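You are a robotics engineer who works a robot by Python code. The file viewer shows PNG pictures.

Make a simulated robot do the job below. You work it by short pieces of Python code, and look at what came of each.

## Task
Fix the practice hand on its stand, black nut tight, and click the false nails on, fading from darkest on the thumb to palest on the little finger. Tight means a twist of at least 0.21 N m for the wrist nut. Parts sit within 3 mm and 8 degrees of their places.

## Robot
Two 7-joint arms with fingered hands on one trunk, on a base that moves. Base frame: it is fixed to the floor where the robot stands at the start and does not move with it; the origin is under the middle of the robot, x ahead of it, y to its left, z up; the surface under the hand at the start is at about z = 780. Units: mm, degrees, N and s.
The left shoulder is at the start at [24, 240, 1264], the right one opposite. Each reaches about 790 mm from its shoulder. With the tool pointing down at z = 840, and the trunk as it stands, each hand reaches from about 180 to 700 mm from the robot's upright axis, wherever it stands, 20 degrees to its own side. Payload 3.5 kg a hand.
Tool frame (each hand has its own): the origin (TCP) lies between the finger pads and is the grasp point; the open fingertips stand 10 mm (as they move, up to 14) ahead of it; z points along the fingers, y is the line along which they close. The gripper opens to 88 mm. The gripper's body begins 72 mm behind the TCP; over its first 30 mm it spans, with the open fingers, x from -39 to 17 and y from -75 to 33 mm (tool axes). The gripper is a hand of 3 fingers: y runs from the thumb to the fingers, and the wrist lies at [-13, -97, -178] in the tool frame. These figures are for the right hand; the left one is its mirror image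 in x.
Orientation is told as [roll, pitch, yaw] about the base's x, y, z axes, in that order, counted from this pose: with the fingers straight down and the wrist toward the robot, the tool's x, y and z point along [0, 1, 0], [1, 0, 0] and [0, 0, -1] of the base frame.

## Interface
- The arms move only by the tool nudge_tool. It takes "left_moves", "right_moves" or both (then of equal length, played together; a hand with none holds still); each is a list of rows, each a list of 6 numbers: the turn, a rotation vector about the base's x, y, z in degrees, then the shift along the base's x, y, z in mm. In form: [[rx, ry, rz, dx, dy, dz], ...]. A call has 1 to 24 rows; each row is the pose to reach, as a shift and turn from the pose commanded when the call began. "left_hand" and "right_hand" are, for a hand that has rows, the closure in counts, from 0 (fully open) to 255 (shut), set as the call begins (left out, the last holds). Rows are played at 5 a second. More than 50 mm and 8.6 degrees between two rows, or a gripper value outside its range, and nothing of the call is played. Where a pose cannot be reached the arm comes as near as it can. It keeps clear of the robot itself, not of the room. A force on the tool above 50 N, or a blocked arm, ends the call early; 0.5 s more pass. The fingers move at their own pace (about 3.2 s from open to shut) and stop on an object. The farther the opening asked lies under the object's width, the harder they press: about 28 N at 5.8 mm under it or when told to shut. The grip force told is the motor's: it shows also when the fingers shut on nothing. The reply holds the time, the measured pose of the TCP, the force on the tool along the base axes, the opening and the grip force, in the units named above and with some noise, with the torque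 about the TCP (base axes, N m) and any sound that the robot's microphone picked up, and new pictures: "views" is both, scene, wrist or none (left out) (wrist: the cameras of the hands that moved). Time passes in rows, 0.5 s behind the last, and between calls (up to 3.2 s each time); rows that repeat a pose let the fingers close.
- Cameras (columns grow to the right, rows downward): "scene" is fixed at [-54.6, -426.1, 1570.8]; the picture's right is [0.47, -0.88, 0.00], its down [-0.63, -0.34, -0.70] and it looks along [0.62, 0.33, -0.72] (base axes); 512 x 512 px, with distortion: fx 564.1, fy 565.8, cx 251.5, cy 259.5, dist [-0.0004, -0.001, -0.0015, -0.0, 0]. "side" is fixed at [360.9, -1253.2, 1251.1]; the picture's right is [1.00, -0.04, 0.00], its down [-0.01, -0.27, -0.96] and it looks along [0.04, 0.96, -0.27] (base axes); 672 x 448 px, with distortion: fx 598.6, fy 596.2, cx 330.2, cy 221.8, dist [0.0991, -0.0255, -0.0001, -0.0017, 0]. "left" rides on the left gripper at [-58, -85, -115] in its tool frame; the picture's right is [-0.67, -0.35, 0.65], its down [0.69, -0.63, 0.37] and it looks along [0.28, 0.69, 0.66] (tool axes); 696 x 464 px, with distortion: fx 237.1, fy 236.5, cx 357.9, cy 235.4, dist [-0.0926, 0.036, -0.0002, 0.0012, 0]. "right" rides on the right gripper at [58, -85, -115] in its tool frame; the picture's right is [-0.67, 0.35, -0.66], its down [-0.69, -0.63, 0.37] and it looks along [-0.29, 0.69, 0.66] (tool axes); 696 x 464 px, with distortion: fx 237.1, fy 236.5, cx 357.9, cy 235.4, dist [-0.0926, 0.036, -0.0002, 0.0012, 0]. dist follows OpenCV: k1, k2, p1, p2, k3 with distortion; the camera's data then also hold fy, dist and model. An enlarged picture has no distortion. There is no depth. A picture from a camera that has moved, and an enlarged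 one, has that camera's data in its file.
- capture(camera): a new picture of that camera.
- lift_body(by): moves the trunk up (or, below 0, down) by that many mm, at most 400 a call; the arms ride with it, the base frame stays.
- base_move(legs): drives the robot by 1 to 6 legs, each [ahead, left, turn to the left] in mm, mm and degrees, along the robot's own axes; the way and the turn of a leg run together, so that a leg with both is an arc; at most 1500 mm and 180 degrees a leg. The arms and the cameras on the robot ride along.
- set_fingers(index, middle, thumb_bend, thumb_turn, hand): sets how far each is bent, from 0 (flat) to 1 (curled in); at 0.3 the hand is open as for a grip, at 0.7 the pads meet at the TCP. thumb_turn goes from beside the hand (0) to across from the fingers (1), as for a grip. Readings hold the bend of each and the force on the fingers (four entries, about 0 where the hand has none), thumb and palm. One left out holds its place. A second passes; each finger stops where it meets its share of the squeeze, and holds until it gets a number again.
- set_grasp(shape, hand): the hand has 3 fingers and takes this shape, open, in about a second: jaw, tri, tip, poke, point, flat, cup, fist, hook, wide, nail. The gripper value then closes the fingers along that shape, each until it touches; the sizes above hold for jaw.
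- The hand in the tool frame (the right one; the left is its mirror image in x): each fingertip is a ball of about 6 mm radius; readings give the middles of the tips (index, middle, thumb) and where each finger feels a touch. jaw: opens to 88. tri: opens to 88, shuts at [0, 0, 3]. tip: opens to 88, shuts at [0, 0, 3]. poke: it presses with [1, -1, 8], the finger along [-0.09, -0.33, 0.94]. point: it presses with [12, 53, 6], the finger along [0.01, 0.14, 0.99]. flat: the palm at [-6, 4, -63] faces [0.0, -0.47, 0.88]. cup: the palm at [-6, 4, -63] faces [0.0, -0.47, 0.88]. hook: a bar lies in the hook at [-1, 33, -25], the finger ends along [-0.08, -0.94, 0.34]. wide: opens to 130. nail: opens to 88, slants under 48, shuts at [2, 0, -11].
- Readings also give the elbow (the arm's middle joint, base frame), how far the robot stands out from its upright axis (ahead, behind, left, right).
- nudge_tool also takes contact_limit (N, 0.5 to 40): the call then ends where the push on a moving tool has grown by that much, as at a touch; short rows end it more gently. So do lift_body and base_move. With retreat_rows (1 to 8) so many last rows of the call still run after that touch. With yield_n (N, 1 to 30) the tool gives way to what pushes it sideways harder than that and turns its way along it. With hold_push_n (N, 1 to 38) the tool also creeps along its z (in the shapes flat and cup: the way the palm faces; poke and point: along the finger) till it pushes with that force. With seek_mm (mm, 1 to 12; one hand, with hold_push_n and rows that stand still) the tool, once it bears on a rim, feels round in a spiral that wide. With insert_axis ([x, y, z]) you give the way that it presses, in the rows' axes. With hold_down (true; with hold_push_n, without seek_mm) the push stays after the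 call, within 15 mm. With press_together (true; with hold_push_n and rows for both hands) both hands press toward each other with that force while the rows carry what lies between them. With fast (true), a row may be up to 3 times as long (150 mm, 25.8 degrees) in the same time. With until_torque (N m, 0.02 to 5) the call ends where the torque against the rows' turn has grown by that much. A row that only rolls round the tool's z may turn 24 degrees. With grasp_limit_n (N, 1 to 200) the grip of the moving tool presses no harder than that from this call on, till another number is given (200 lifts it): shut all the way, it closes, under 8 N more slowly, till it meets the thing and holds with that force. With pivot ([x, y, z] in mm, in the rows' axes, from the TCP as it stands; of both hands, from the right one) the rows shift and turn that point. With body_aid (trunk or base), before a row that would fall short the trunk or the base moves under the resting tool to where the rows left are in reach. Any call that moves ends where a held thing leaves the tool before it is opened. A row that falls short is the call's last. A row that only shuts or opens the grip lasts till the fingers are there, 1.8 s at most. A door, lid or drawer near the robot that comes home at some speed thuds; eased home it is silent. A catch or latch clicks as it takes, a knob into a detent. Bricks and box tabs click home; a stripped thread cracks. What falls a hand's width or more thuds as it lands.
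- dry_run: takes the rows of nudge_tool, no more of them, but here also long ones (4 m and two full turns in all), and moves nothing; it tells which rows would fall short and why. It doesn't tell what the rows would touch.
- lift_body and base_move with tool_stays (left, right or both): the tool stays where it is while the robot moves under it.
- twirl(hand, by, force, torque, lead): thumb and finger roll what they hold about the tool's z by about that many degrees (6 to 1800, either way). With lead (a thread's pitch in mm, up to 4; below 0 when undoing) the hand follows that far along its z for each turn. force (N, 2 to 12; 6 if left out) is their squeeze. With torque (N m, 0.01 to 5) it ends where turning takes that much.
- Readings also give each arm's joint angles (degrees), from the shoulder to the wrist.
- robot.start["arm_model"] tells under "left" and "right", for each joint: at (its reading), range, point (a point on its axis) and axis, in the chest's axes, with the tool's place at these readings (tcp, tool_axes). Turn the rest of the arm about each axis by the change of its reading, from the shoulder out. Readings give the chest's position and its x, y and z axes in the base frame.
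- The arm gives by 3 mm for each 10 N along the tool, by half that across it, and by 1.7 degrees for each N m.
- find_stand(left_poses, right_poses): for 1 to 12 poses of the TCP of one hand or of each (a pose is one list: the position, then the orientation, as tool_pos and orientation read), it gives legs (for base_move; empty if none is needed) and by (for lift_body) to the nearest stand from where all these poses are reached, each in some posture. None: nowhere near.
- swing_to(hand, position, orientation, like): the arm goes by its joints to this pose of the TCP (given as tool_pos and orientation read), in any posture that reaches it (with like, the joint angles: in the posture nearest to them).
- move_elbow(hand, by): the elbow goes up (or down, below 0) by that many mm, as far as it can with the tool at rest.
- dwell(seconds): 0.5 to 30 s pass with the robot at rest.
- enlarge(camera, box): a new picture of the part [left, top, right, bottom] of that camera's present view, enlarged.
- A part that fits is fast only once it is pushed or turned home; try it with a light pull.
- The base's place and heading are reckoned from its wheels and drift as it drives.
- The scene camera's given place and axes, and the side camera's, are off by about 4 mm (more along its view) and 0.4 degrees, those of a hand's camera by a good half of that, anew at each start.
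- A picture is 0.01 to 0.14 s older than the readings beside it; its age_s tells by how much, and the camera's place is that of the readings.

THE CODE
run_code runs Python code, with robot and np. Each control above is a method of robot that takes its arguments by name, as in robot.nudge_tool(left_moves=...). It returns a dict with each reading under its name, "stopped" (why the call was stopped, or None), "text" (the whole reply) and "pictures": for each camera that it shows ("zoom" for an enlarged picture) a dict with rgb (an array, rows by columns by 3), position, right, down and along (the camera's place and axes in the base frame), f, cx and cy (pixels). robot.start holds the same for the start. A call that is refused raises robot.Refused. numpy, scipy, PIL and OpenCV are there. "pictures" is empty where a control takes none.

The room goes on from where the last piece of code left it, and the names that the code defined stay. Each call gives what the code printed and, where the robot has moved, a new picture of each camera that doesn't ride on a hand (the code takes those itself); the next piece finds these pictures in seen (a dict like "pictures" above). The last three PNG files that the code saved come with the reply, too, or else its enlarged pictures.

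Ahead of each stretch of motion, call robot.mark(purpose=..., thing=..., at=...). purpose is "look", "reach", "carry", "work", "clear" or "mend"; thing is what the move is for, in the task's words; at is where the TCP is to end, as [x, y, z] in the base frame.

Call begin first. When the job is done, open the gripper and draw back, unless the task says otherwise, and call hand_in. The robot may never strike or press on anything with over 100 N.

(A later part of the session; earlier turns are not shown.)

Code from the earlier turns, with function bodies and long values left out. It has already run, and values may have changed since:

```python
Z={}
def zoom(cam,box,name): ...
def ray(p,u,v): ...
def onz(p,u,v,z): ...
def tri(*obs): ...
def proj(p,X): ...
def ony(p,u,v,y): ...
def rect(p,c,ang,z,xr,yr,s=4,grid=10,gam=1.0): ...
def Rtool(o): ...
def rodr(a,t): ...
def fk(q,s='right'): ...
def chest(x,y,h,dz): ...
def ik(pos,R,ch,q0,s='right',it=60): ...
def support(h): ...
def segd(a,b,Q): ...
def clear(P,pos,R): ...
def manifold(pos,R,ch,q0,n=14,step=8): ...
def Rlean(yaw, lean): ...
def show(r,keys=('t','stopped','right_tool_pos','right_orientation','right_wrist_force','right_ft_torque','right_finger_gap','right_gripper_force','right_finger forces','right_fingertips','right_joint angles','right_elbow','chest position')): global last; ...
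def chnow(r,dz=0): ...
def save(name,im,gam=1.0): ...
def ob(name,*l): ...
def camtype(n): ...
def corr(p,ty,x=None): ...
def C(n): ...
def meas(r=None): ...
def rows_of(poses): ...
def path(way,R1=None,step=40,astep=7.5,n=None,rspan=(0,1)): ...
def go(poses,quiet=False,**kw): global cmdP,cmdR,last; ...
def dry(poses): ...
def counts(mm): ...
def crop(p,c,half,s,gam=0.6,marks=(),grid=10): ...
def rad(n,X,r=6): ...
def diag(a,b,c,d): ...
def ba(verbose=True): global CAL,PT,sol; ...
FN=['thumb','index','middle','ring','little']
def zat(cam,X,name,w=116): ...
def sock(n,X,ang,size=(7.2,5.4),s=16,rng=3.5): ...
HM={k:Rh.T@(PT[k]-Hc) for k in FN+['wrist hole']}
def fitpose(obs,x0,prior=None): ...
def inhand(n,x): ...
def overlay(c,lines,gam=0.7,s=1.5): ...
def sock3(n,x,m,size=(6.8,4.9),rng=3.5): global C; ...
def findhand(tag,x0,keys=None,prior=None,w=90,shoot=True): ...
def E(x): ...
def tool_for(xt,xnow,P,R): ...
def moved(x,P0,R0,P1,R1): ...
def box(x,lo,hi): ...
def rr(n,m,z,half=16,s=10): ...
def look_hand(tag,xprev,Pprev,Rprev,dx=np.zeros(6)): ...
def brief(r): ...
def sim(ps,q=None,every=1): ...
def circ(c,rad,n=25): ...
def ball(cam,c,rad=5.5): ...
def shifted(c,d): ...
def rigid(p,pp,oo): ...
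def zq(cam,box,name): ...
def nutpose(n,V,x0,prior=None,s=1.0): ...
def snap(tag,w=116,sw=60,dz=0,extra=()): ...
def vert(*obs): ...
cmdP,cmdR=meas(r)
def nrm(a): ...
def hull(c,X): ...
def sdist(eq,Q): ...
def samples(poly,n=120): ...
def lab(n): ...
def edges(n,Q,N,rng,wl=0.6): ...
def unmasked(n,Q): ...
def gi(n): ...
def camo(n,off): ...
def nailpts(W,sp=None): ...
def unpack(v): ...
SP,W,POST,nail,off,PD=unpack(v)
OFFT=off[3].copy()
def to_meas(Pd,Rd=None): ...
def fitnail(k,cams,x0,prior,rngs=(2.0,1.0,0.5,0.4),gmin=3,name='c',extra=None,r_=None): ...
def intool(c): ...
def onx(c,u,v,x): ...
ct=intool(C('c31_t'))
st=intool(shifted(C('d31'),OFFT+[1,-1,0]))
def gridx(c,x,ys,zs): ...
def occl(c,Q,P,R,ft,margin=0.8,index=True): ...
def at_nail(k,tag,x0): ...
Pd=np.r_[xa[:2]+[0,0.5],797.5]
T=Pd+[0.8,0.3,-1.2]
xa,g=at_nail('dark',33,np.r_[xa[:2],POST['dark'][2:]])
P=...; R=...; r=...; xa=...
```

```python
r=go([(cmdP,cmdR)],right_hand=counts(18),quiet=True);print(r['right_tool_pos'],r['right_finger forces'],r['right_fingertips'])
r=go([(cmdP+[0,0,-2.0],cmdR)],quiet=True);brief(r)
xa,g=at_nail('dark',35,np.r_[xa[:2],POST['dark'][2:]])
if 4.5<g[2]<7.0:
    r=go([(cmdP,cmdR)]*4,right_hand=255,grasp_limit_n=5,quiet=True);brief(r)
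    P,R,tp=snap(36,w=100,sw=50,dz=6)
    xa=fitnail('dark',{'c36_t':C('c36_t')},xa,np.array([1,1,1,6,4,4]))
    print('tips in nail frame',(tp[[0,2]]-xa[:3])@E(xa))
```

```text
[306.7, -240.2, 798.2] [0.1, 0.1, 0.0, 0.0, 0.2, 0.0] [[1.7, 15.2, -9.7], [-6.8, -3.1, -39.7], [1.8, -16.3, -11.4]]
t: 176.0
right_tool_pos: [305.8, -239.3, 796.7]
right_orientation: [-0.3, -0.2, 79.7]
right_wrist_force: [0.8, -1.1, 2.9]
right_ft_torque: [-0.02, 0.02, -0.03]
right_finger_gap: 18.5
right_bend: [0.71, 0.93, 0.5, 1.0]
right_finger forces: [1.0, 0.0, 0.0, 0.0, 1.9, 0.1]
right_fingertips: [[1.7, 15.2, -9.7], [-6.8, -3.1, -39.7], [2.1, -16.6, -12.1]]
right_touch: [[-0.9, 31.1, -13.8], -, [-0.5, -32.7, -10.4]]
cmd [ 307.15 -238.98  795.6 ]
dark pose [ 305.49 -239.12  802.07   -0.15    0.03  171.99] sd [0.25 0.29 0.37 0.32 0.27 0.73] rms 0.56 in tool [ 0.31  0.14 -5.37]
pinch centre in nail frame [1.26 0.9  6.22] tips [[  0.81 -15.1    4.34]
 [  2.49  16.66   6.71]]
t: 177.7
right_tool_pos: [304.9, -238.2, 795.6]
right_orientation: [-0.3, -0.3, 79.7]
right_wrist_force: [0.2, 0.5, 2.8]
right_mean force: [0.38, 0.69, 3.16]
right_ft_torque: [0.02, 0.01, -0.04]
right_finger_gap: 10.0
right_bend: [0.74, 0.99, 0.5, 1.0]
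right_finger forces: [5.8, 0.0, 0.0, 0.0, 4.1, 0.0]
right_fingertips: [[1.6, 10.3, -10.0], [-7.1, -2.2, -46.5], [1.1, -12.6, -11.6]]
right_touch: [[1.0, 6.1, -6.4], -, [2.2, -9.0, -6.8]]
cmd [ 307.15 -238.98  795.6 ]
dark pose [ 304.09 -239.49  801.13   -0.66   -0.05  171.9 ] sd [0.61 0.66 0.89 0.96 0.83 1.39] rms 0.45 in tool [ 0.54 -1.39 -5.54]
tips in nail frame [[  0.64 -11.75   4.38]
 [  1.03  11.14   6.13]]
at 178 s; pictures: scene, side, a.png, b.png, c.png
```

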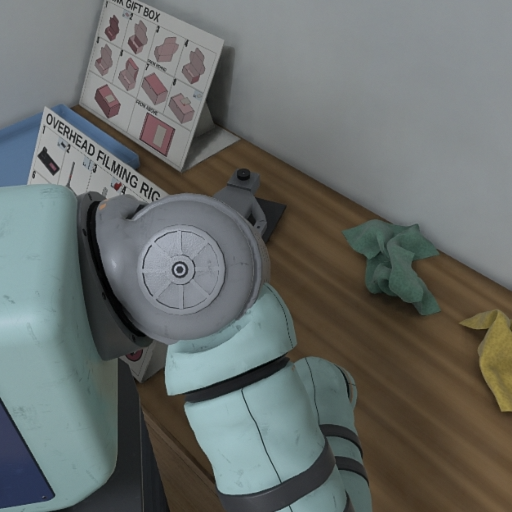

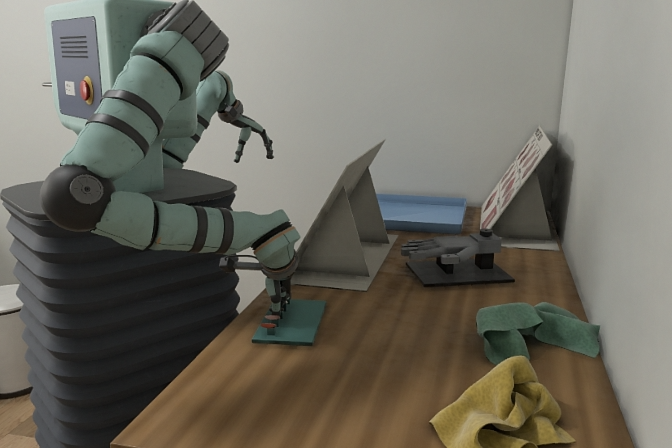

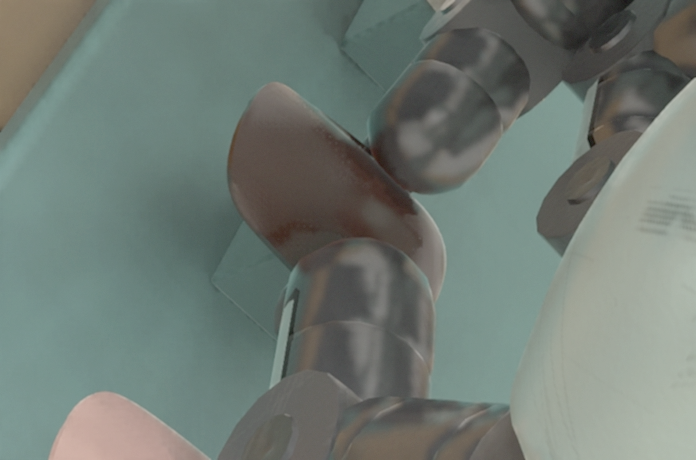

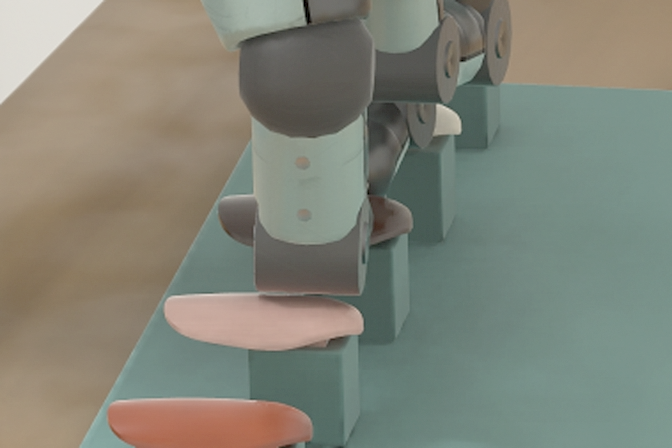

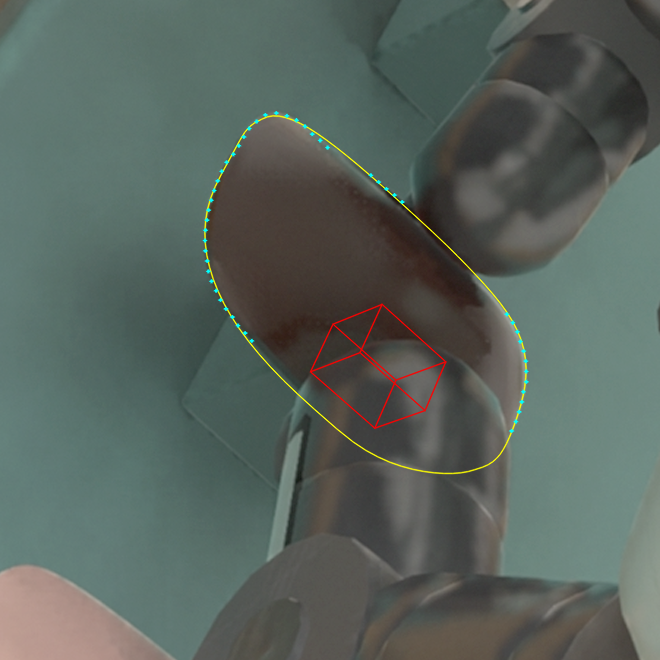

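```python
robot.mark(purpose='carry',thing='darkest false nail',at=[654,-78,842])
Pa,Ra=meas()
r=go([(cmdP+[0,0,dz],cmdR) for dz in (2,4)],quiet=True);brief(r)
P,R,tp=snap(37,w=100,sw=50,dz=6)
xb=fitnail('dark',{'c37_t':C('c37_t')},moved(xa,Pa,Ra,P,R),np.array([1,1,1,6,4,4]))
if r['right_finger forces'][0]>2 and r['right_finger_gap']>7 and abs(xb[3])<10:
    Pa,Ra=P,R
    r=go([(cmdP+[0,0,dz],cmdR) for dz in (4,10,18,24)],quiet=True);brief(r)
    P,R,tp=snap(38,w=100,sw=50,dz=6)
    xb=fitnail('dark',{'c38_t':C('c38_t')},moved(xb,Pa,Ra,P,R),np.array([1,1,1,6,4,4]))
```

```text
t: 178.3
right_tool_pos: [306.4, -239.8, 799.4]
right_orientation: [-0.3, -0.3, 79.7]
right_wrist_force: [-0.3, 1.6, -0.4]
right_ft_torque: [-0.02, -0.03, -0.02]
right_finger_gap: 8.4
right_bend: [0.74, 1.0, 0.5, 1.0]
right_finger forces: [6.6, 0.0, 0.0, 0.1, 6.7, 0.0]
right_fingertips: [[3.4, 9.2, -10.1], [-7.2, -1.7, -48.0], [2.0, -12.1, -11.5]]
right_touch: [[1.3, 5.9, -5.8], -, [3.7, -8.7, -5.3]]
cmd [ 307.15 -238.98  799.6 ]
dark pose [ 305.27 -241.52  804.55    1.06    0.73  170.83] sd [0.46 0.52 0.69 0.91 0.75 1.25] rms 0.43 in tool [ 0.77 -1.87 -5.16]
t: 179.6
right_tool_pos: [304.4, -240.7, 823.1]
right_orientation: [-0.3, -0.3, 79.7]
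right_wrist_force: [-0.3, 0.0, -0.3]
right_ft_torque: [-0.02, -0.04, -0.01]
right_finger_gap: 8.1
right_bend: [0.74, 1.0, 0.5, 1.0]
right_finger forces: [7.1, 0.1, 0.1, 0.0, 7.5, 0.0]
right_fingertips: [[3.4, 9.2, -10.1], [-7.2, -1.7, -48.0], [2.0, -12.1, -11.5]]
right_touch: [[1.1, 4.6, -6.2], -, [3.5, -9.9, -6.1]]
cmd [ 307.15 -238.98  823.6 ]
dark pose [ 303.18 -242.36  827.91    0.33    0.91  170.94] sd [0.43 0.48 0.65 0.78 0.74 1.21] rms 0.36 in tool [ 0.88 -1.83 -4.82]
at 180 s; pictures: scene, side, a.png, b.png, c.png
```

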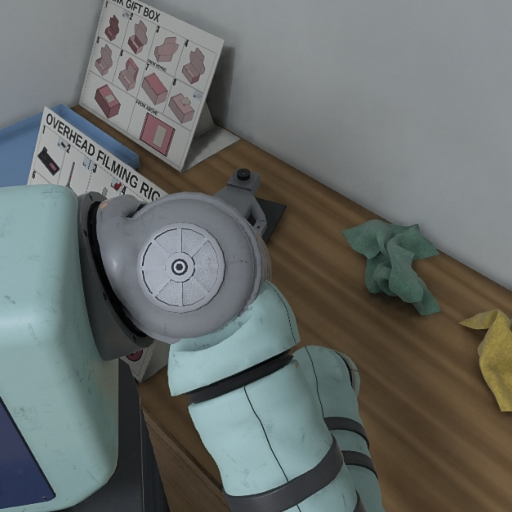

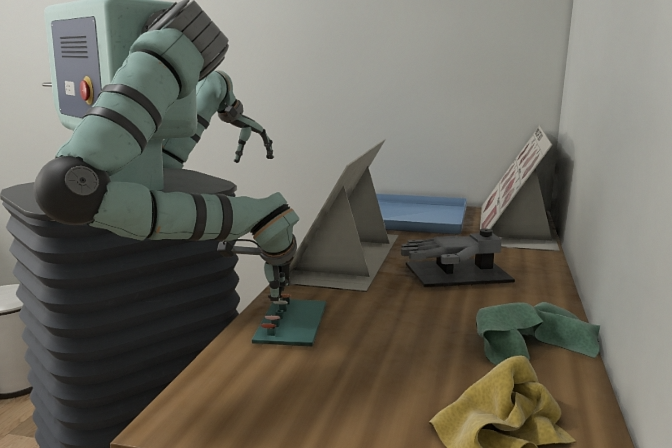

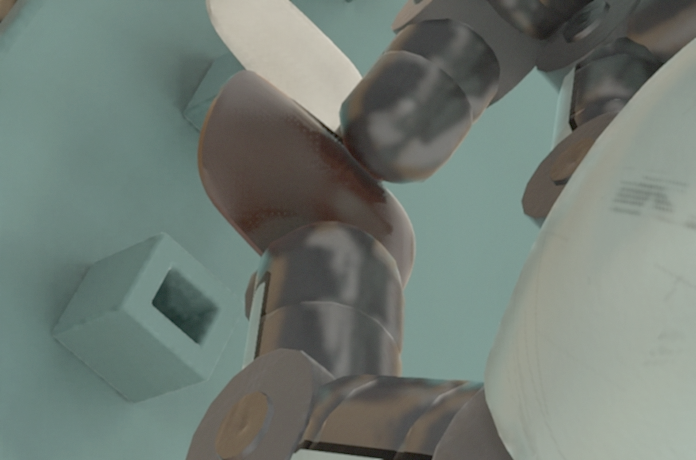

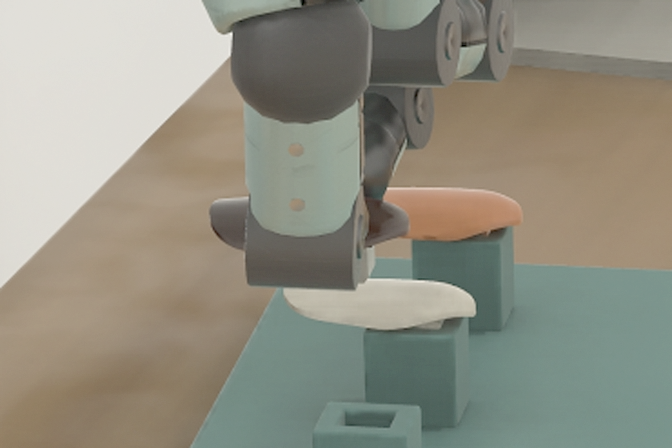

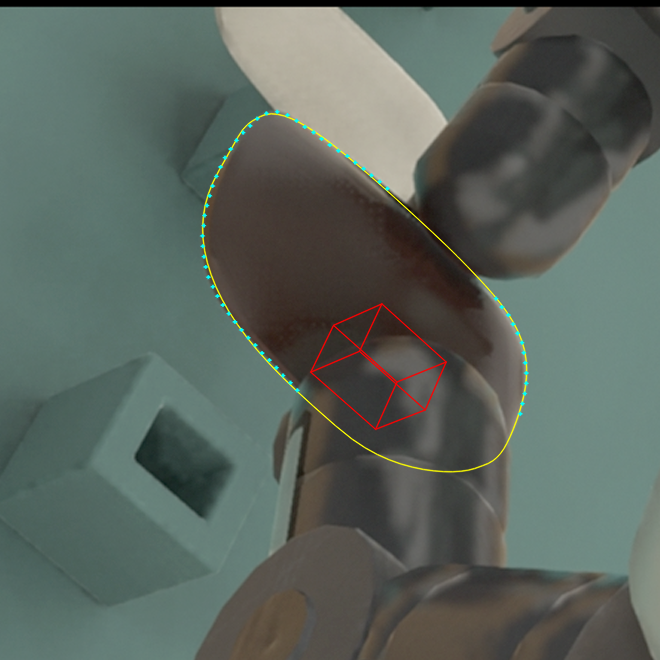

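```python
XH=np.array([758.8,8.5,830,0,0,185.8])
def sockpose(f,xh=None): xh=XH if xh is None else xh;return np.r_[xh[:3]+E(xh)@HM[f],0,0,xh[5]]
Pa,Ra=meas()
Rs=Rtool([0,0,95.4])
Pt=sockpose('thumb')[:3]+[0,0,14]-Rs@(Ra.T@(xb[:3]-Pa))
ps=path([[540,-235,875],Pt+[-15,-25,14],Pt],Rs,n=15);sim(ps,every=0);dry(ps)
r=go(ps,quiet=True);brief(r)
P,R,tp=snap(39,w=110,sw=50,dz=0)
XH,im,o=findhand('c39',XH,keys=['index','middle','ring','little'],prior=np.array([9,9,1.5,.15,.15,2]),w=80)
Z['c39']=robot.capture(camera='right')['pictures']['right']
save('b',np.hstack([Z['c39']['rgb'][:448],Z['d39']['rgb']]),0.7)
xb=fitnail('dark',{'c39_t':C('c39_t')},moved(xb,Pa,Ra,P,R),np.array([1,1,.5,4,4,4]),extra=box(sockpose('thumb'),[-3.4,-2.45,0],[3.4,2.45,0]))
```

```text
min clearance ('fing', 99) max err 0.0
['every row is in reach']
t: 183.5
right_tool_pos: [654.3, -77.1, 854.6]
right_orientation: [0.0, -0.3, 94.6]
right_wrist_force: [0.9, 0.6, 0.7]
right_ft_torque: [0.03, 0.02, 0.0]
right_finger_gap: 7.6
right_bend: [0.74, 1.0, 0.5, 1.0]
right_finger forces: [12.6, 0.0, 0.1, 0.0, 11.7, 0.0]
right_fingertips: [[3.4, 9.2, -10.1], [-7.2, -1.7, -48.0], [2.0, -12.1, -11.5]]
right_touch: [[1.6, 5.3, -6.2], -, [4.1, -9.9, -6.3]]
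cmd [655.56 -76.47 855.18]
c39 [759.62   8.96 829.91  -0.01   0.02 185.81] res 0.8 sd [0.14 0.9  0.71 0.14 0.14 0.18]
dark pose [653.7  -79.02 859.46   0.99   1.72 186.63] sd [0.22 0.38 0.43 0.69 0.66 1.18] rms 0.34 in tool [ 0.75 -1.84 -4.87]
at 184 s; pictures: scene, side, a.png, b.png, c.png
```

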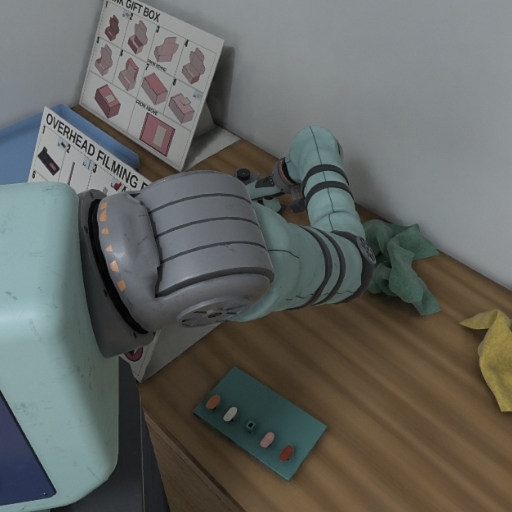

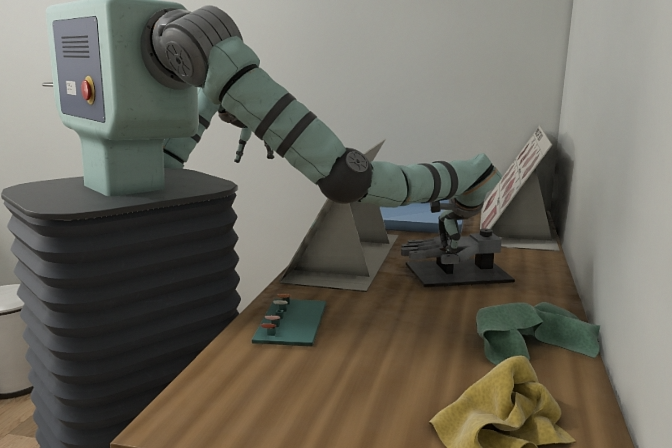

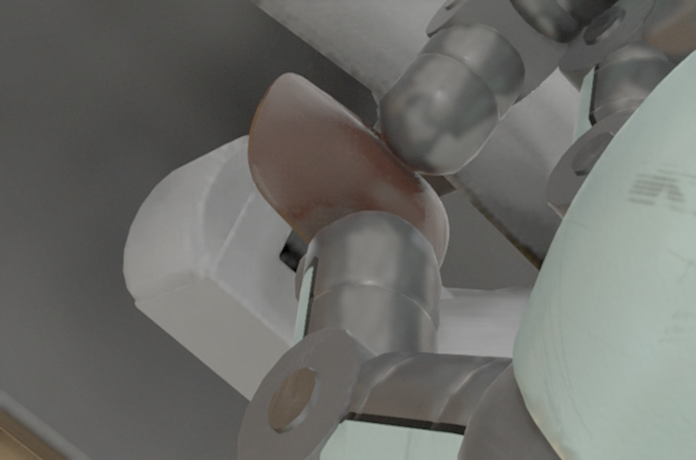

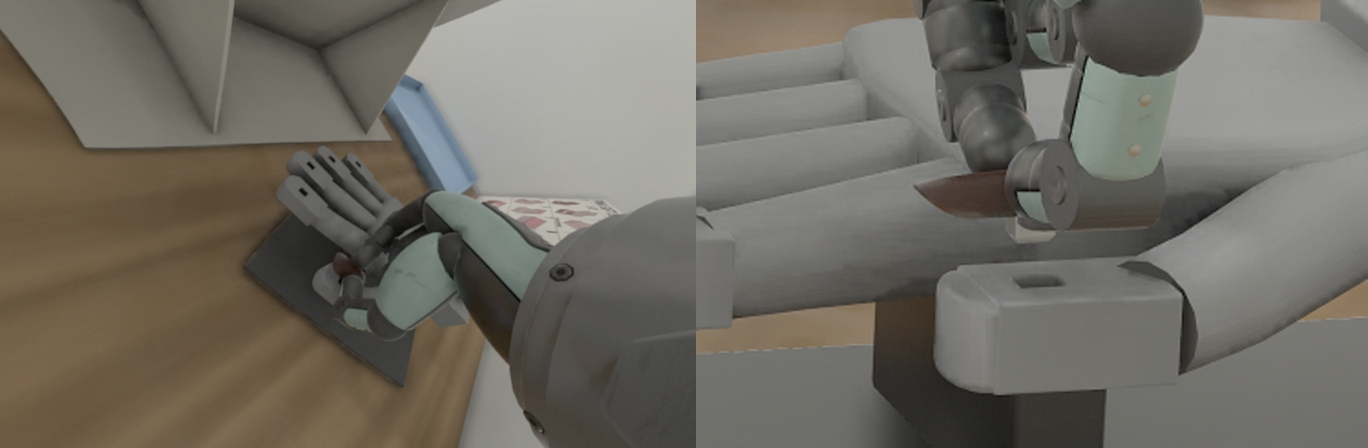

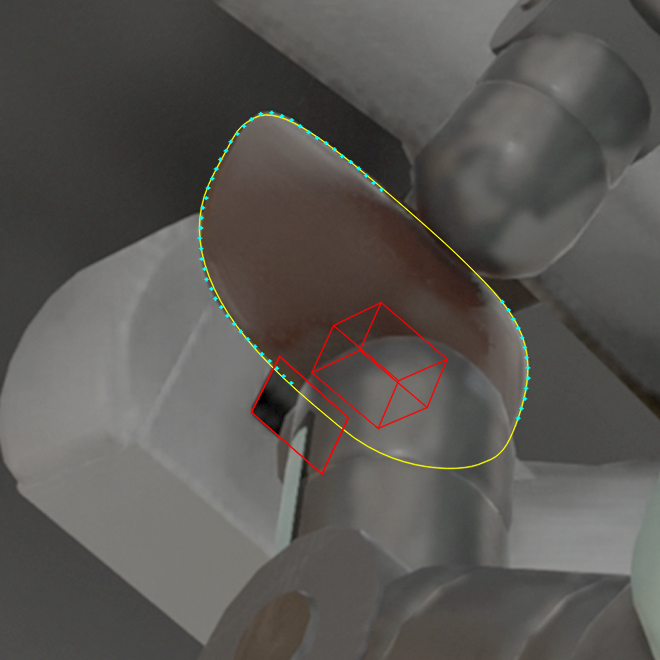

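```python
def side_cam(n,f):
    """side camera shifted so that the socket, as the hand camera places it, falls where the side camera saw it"""
    c=C(n);o,d=SREF[f];X=sockpose(f)[:3];return shifted(c,(X-o)-((X-o)@d)*d)
zat('side',[600,-10,845],'d39_f',112)
SREF={}
for f_ in FN:
    n='d39' if f_=='thumb' else 'd39_f'
    X,im,s_=sock(n,sockpose(f_)[:3],XH[5],(6.6,4.9),rng=5);SREF[f_]=ray(C(n),*proj(C(n),X)[0]);print(f_,X-sockpose(f_)[:3],s_)
def over(k,f,tag,x0,refit=True,keys=None,pr=(1,1,1,4,4,4)):
    global XH
    P,R,tp=snap(tag,w=110,sw=50,dz=0)
    if refit: XH,im,o=findhand('c%s'%tag,XH,keys=keys or [q for q in FN if FN.index(q)>FN.index(f)],prior=np.array([3,3,.7,.05,.05,.1]),w=80)
    S=sockpose(f);cams={'c%s_t'%tag:C('c%s_t'%tag),'d%s'%tag:side_cam('d%s'%tag,f)}
    x=fitnail(k,cams,x0,np.array(pr,float),extra=box(S,[-3.4,-2.45,0],[3.4,2.45,0]))
    print('origin in socket frame',(x[:3]-S[:3])@E(S),'peg end',(x[:3]+E(x)@[0,0,-6]-S[:3])@E(S),'yaw',round(x[5]-S[5],1));return x,S
xb,S=over('dark','thumb',39,xb,refit=False)
```

```text
thumb [-0.12  3.07  0.  ] (np.float64(7.125), np.float64(4.375))
index [-0.37  4.3   0.  ] (np.float64(6.875), np.float64(4.625))
middle [-0.08  4.17  0.  ] (np.float64(7.0625), np.float64(4.5625))
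ring [-0.48  4.73  0.  ] (np.float64(6.5), np.float64(4.25))
little [-0.19  5.01  0.  ] (np.float64(6.875), np.float64(4.25))
dark pose [653.91 -78.65 859.05   0.34   1.94 186.45] sd [0.08 0.17 0.11 0.44 0.4  0.92] rms 0.4 in tool [ 0.52 -1.5  -4.46]
origin in socket frame [ 1.84  0.54 13.19] peg end [1.63 0.57 7.2 ] yaw 0.6
at 184 s; pictures: a.png, b.png, c.png
```

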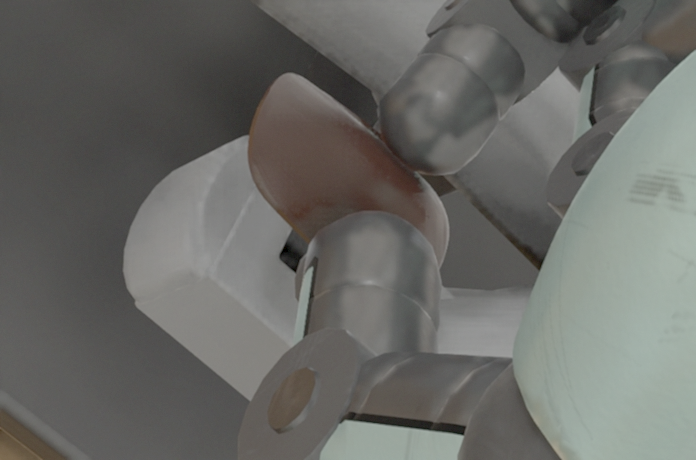

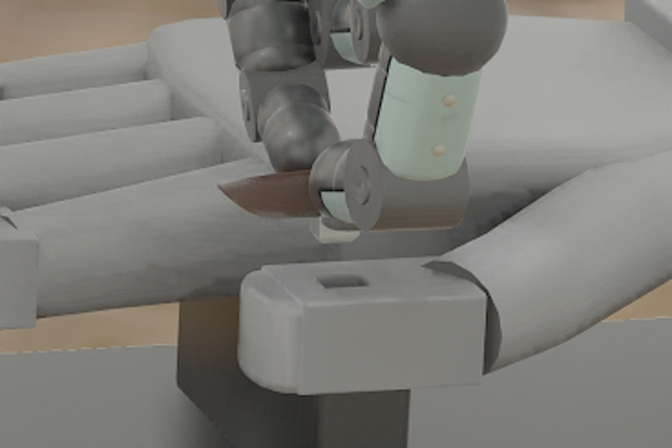

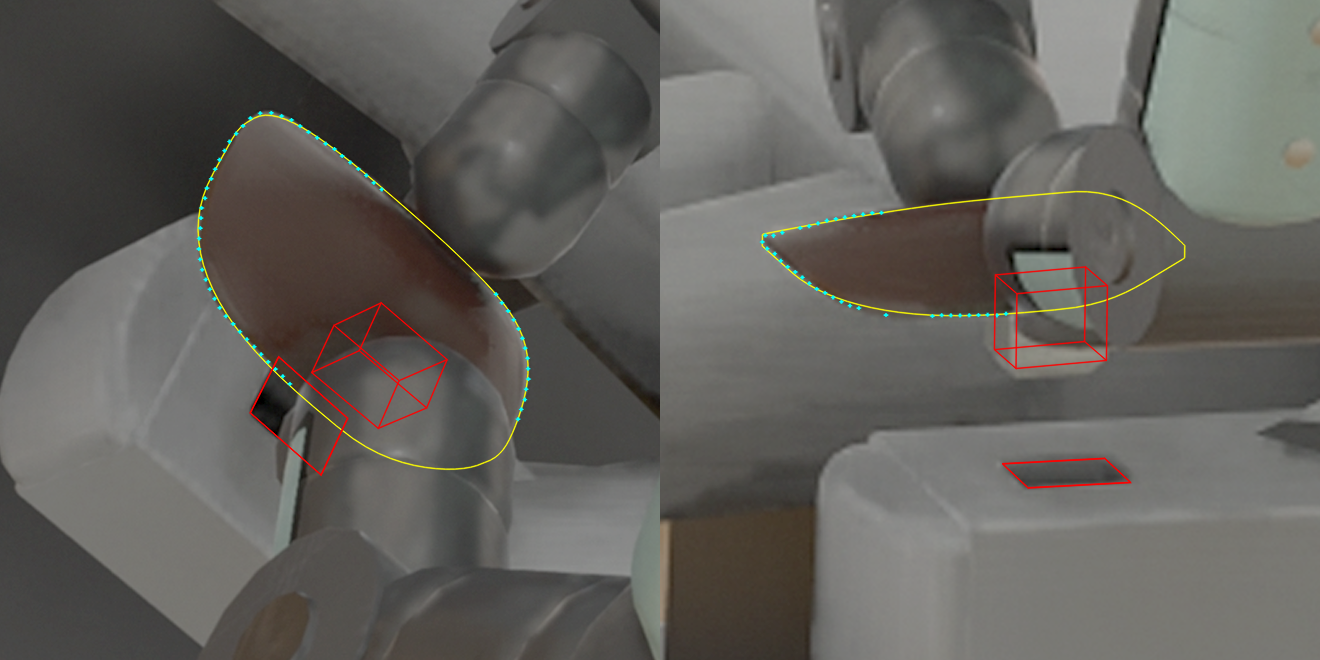

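```python
def err(x,S,z): # base-frame shift that puts the peg over the socket with the nail's origin z above it
    e=S[:3]-(x[:3]+E(x)@[0.1,0,-5]);e[2]=S[2]+z-x[2];return e
Pa,Ra=meas()
r=go(path([cmdP+err(xb,S,8)],n=2),quiet=True);brief(r)
xb,S=over('dark','thumb',40,moved(xb,Pa,Ra,*meas()))
e=err(xb,S,-1.0);print(e)
if np.abs(e[:2]).max()<1.8:
    Pa,Ra=meas();c0=cmdP.copy()
    r=go([(c0+[e[0],e[1],z],cmdR) for z in np.linspace(-0.5,e[2],8)],contact_limit=3.5,quiet=True);brief(r)
    xb,S=over('dark','thumb',41,moved(xb,Pa,Ra,*meas()))
```

```text
t: 184.4
right_tool_pos: [656.8, -76.9, 849.9]
right_orientation: [-0.1, -0.4, 94.5]
right_wrist_force: [0.3, -0.3, 0.7]
right_ft_torque: [0.01, -0.01, 0.01]
right_finger_gap: 7.6
right_bend: [0.74, 1.0, 0.5, 1.0]
right_finger forces: [12.6, 0.1, 0.0, 0.0, 11.7, 0.0]
right_fingertips: [[3.4, 9.2, -10.1], [-7.2, -1.7, -48.0], [2.0, -12.1, -11.5]]
right_touch: [[0.9, 4.8, -6.1], -, [4.4, -10.6, -6.1]]
cmd [657.27 -75.73 849.98]
c40 [760.37   8.67 830.23  -0.02   0.01 185.75] res 0.7 sd [0.11 0.63 0.46 0.05 0.05 0.09]
dark pose [656.5  -78.26 854.13   0.52   2.22 186.54] sd [0.09 0.2  0.13 0.5  0.47 1.06] rms 0.37 in tool [ 0.4  -1.3  -4.24]
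origin in socket frame [-0.12  0.15  7.94] peg end [-0.35  0.2   1.95] yaw 0.8
[-0.23  0.17 -8.94]
t: 186.2
right_tool_pos: [656.2, -75.3, 843.2]
right_orientation: [-0.1, -0.4, 94.5]
right_wrist_force: [0.3, -1.1, 1.3]
right_ft_torque: [0.05, 0.01, 0.0]
right_finger_gap: 8.0
right_bend: [0.74, 1.0, 0.5, 1.0]
right_finger forces: [19.9, 0.0, 0.1, 0.1, 12.0, 0.1]
right_fingertips: [[3.4, 9.2, -10.1], [-7.2, -1.7, -48.0], [2.0, -12.1, -11.5]]
right_touch: [[1.8, 4.7, -5.3], -, [3.6, -9.3, -5.6]]
heard: snap
cmd [657.03 -75.56 841.04]
c41 [759.57  10.22 830.94  -0.03   0.01 185.73] res 1.0 sd [0.11 0.64 0.45 0.05 0.05 0.09]
dark pose [655.69 -76.4  847.49  -2.97   0.84 188.08] sd [0.1  0.23 0.15 0.6  0.49 1.18] rms 0.49 in tool [ 0.59 -1.03 -4.3 ]
origin in socket frame [-0.19 -0.11  0.6 ] peg end [-0.26 -0.42 -5.39] yaw 2.4
at 186 s; pictures: scene, side, a.png, b.png, c.png
```

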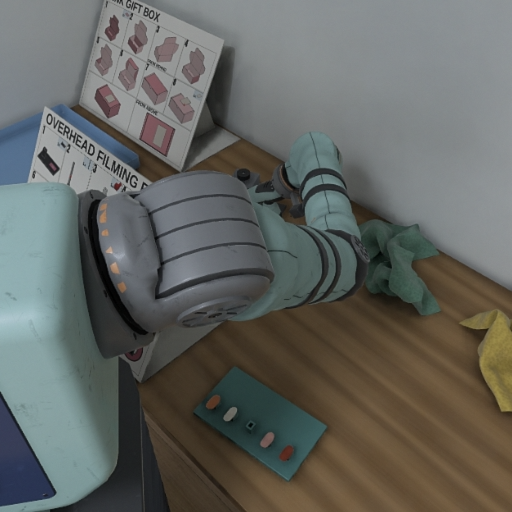

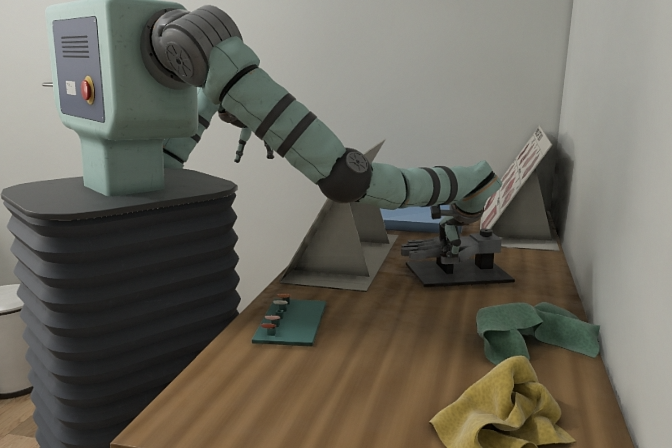

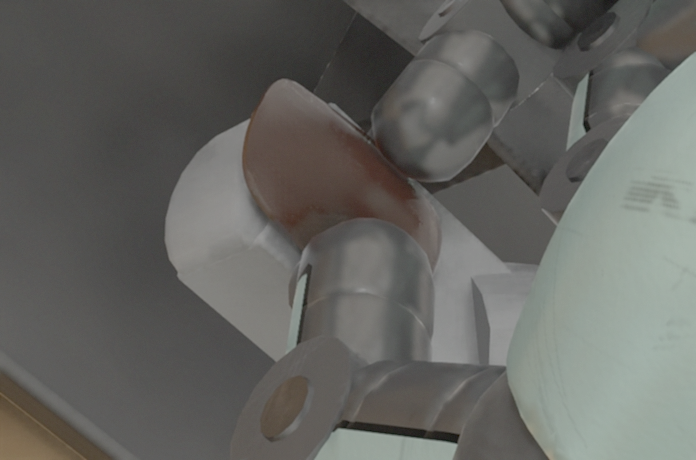

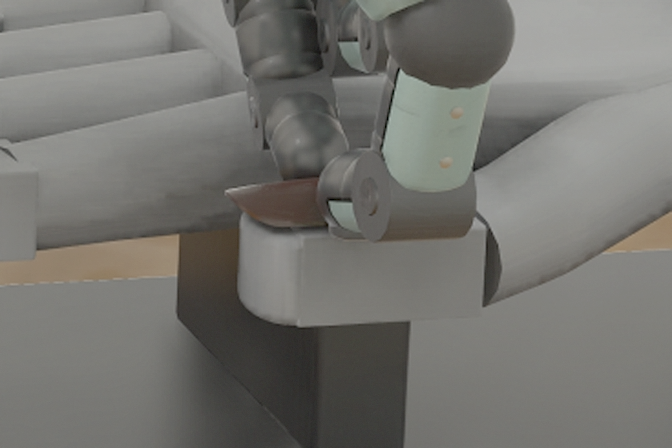

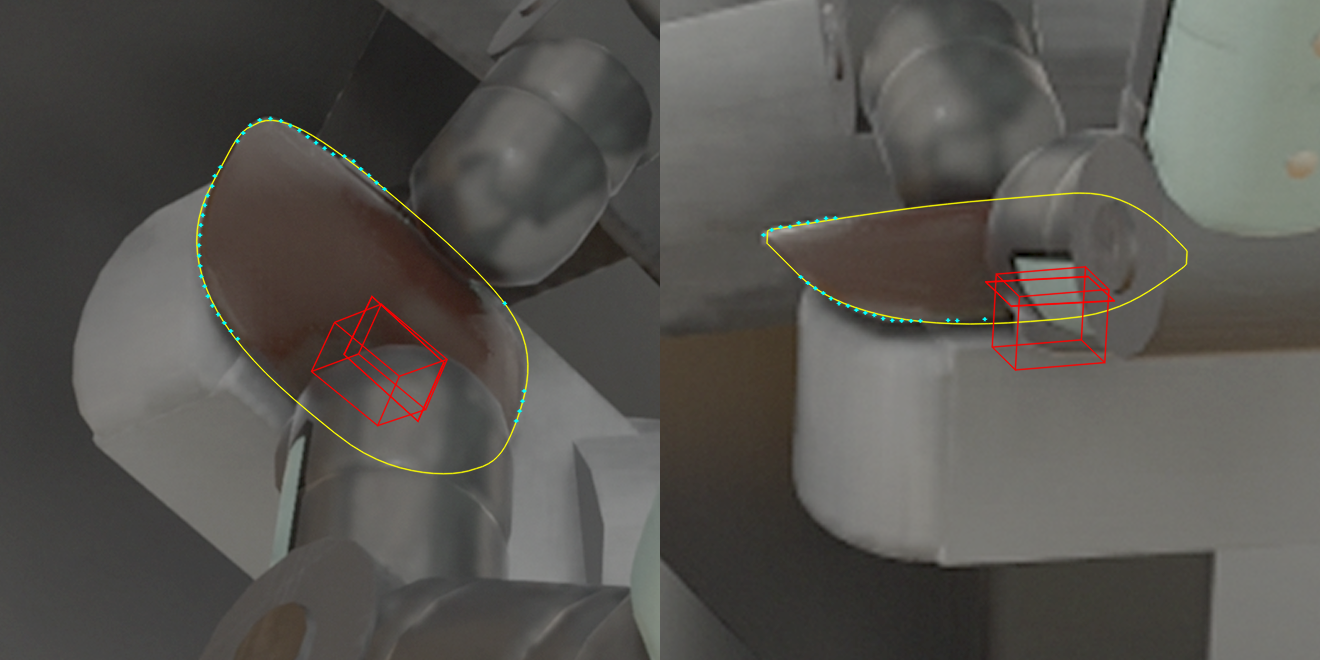

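```python
robot.mark(purpose='work',thing='darkest false nail',at=[656,-75.5,842.5])
r=go([(cmdP+[0,0,-0.9],cmdR)]*3,quiet=True);brief(r)
xb,S=over('dark','thumb',42,xb)
fz=r['right_mean force'][2];c0=cmdP.copy()
r=go([(c0+[0,0,z],cmdR) for z in (0.8,1.4,1.9,2.3,2.6,2.9,2.9,2.9)],contact_limit=float(max(1.5,fz+1.5)),quiet=True);brief(r)
xb,S=over('dark','thumb',43,xb)
```

```text
t: 186.9
right_tool_pos: [656.2, -75.2, 843.1]
right_orientation: [0.0, -0.4, 94.5]
right_wrist_force: [0.6, -1.8, 2.9]
right_mean force: [0.77, -1.24, 2.72]
right_ft_torque: [0.02, 0.05, 0.02]
right_finger_gap: 8.0
right_bend: [0.74, 1.0, 0.5, 1.0]
right_finger forces: [21.7, 0.1, 0.0, 0.0, 11.9, 0.1]
right_fingertips: [[3.4, 9.2, -10.1], [-7.2, -1.7, -48.0], [2.0, -12.1, -11.5]]
right_touch: [[2.0, 4.8, -5.5], -, [3.8, -10.3, -5.6]]
cmd [657.03 -75.56 840.14]
c42 [759.6    9.94 831.16  -0.03   0.   185.72] res 0.6 sd [0.11 0.64 0.45 0.05 0.05 0.09]
dark pose [655.57 -76.47 847.61  -2.88   0.51 188.62] sd [0.1  0.24 0.14 0.57 0.46 1.19] rms 0.49 in tool [ 0.73 -1.19 -4.52]
origin in socket frame [-0.07 -0.31  0.5 ] peg end [-0.11 -0.61 -5.49] yaw 2.9
t: 188.7
right_tool_pos: [656.3, -75.8, 844.4]
right_orientation: [-0.1, -0.4, 94.5]
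right_wrist_force: [-0.5, -0.7, 0.3]
right_mean force: [0.1, -0.88, 0.32]
right_ft_torque: [0.0, -0.02, 0.0]
right_finger_gap: 7.8
right_bend: [0.74, 1.0, 0.5, 1.0]
right_finger forces: [13.2, 0.0, 0.0, 0.1, 12.8, 0.0]
right_fingertips: [[3.4, 9.2, -10.1], [-7.2, -1.7, -48.0], [2.0, -12.1, -11.5]]
right_touch: [[0.7, 4.9, -6.8], -, [3.8, -10.6, -6.0]]
heard: pop
cmd [657.03 -75.56 843.04]
c43 [759.71   9.21 831.31  -0.04   0.   185.7 ] res 0.6 sd [0.11 0.64 0.45 0.05 0.05 0.09]
dark pose [655.78 -77.45 848.82  -0.68   1.12 187.  ] sd [0.09 0.2  0.14 0.52 0.52 1.08] rms 0.58 in tool [ 0.64 -1.57 -4.43]
origin in socket frame [-0.17 -0.02  1.57] peg end [-0.28 -0.1  -4.43] yaw 1.3
at 189 s; pictures: scene, side, a.png, b.png, c.png
```

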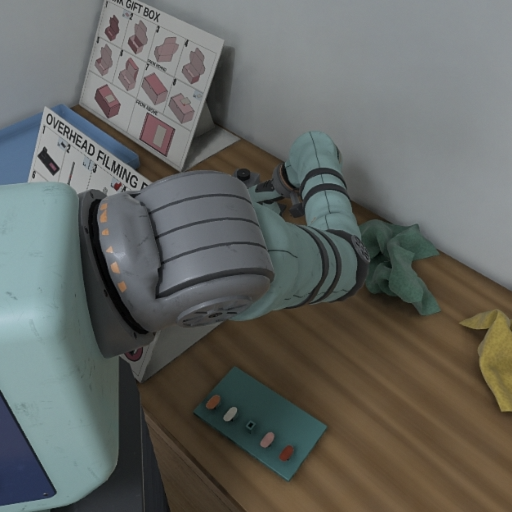

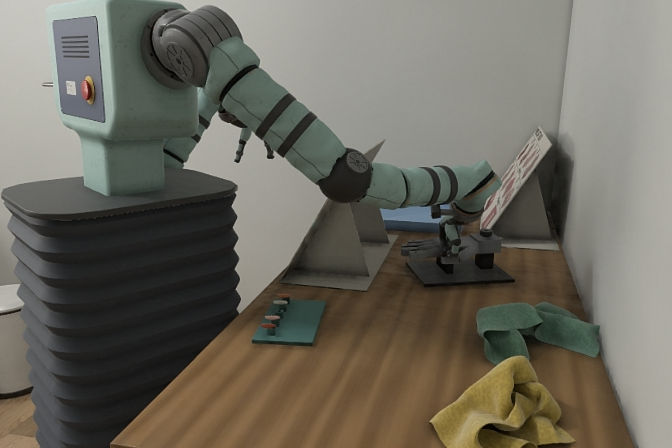

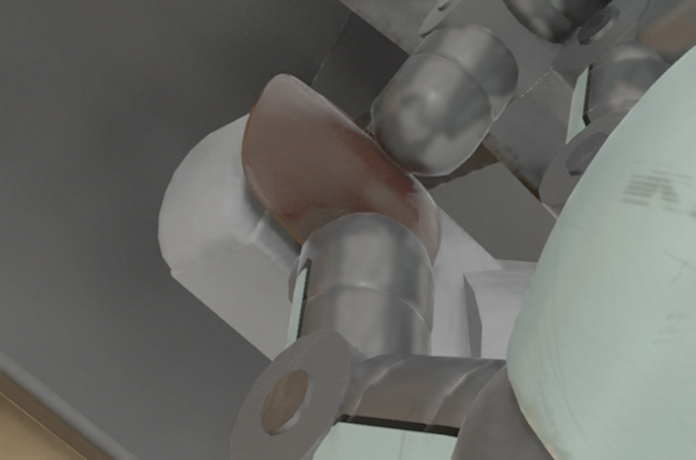

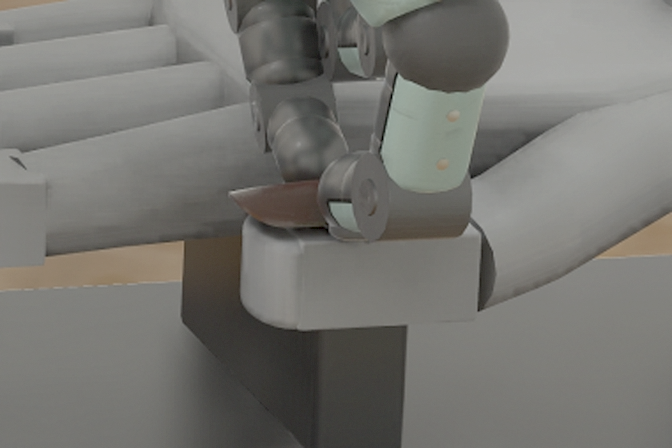

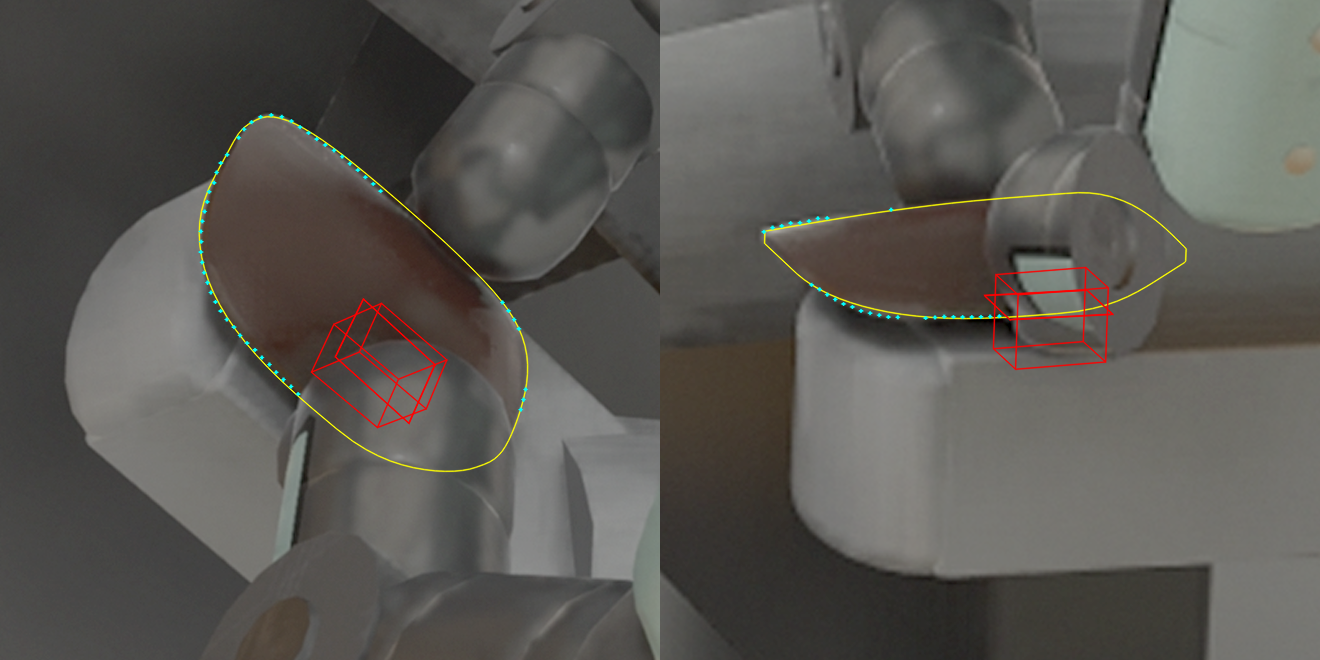

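```python
Pa,Ra=meas()
r=go(path([cmdP+[0,0,6.5]],n=3),quiet=True);print(r['right_tool_pos'],r['right_finger forces'])
xb,S=over('dark','thumb',44,moved(xb,Pa,Ra,*meas()))
e=err(xb,S,-3.5);print(e)
if np.abs(e[:2]).max()<1.8:
    Pa,Ra=meas();c0=cmdP.copy()
    r=go([(c0+[e[0],e[1],z],cmdR) for z in np.linspace(-0.5,e[2],10)],contact_limit=6,quiet=True);brief(r)
    xb,S=over('dark','thumb',45,moved(xb,Pa,Ra,*meas()))
```

```text
[655.3, -75.1, 850.6] [13.4, 0.1, 0.0, 0.1, 12.8, 0.0]
c44 [758.24   9.34 831.4   -0.04   0.01 185.69] res 1.0 sd [0.11 0.62 0.46 0.05 0.05 0.09]
dark pose [654.89 -76.87 855.16   0.92   1.77 187.13] sd [0.08 0.18 0.13 0.49 0.43 0.94] rms 0.4 in tool [ 0.54 -1.7  -4.57]
origin in socket frame [-0.81 -0.4   7.83] peg end [-1.   -0.31  1.83] yaw 1.4
[ -0.83  -0.4  -11.33]
t: 192.1
right_tool_pos: [655.8, -76.2, 843.0]
right_orientation: [-0.1, -0.4, 94.5]
right_wrist_force: [0.1, -0.1, 1.0]
right_ft_torque: [0.03, 0.02, 0.01]
right_finger_gap: 8.2
right_bend: [0.74, 1.0, 0.5, 1.0]
right_finger forces: [14.5, 0.0, 0.0, 0.1, 12.5, 0.0]
right_fingertips: [[3.4, 9.2, -10.1], [-7.2, -1.7, -48.0], [2.0, -12.1, -11.5]]
right_touch: [[0.9, 5.7, -5.8], -, [4.7, -10.3, -5.9]]
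stopped in row 10 (right hand): the force on the tool changed by as much as was asked; the commanded pose now lies on the row's line, as far along as the tool got
cmd [655.8 -76.2 843. ]
c45 [759.54   8.67 831.23  -0.04   0.01 185.68] res 1.0 sd [0.11 0.64 0.44 0.05 0.05 0.09]
dark pose [655.36 -77.49 847.57  -3.74   1.3  190.6 ] sd [0.09 0.22 0.13 0.57 0.43 1.1 ] rms 0.5 in tool [ 0.53 -1.22 -4.58]
origin in socket frame [ 0.   -0.52  0.43] peg end [-0.1  -0.92 -5.56] yaw 4.9
at 192 s; pictures: scene, side, a.png, b.png, c.png
```

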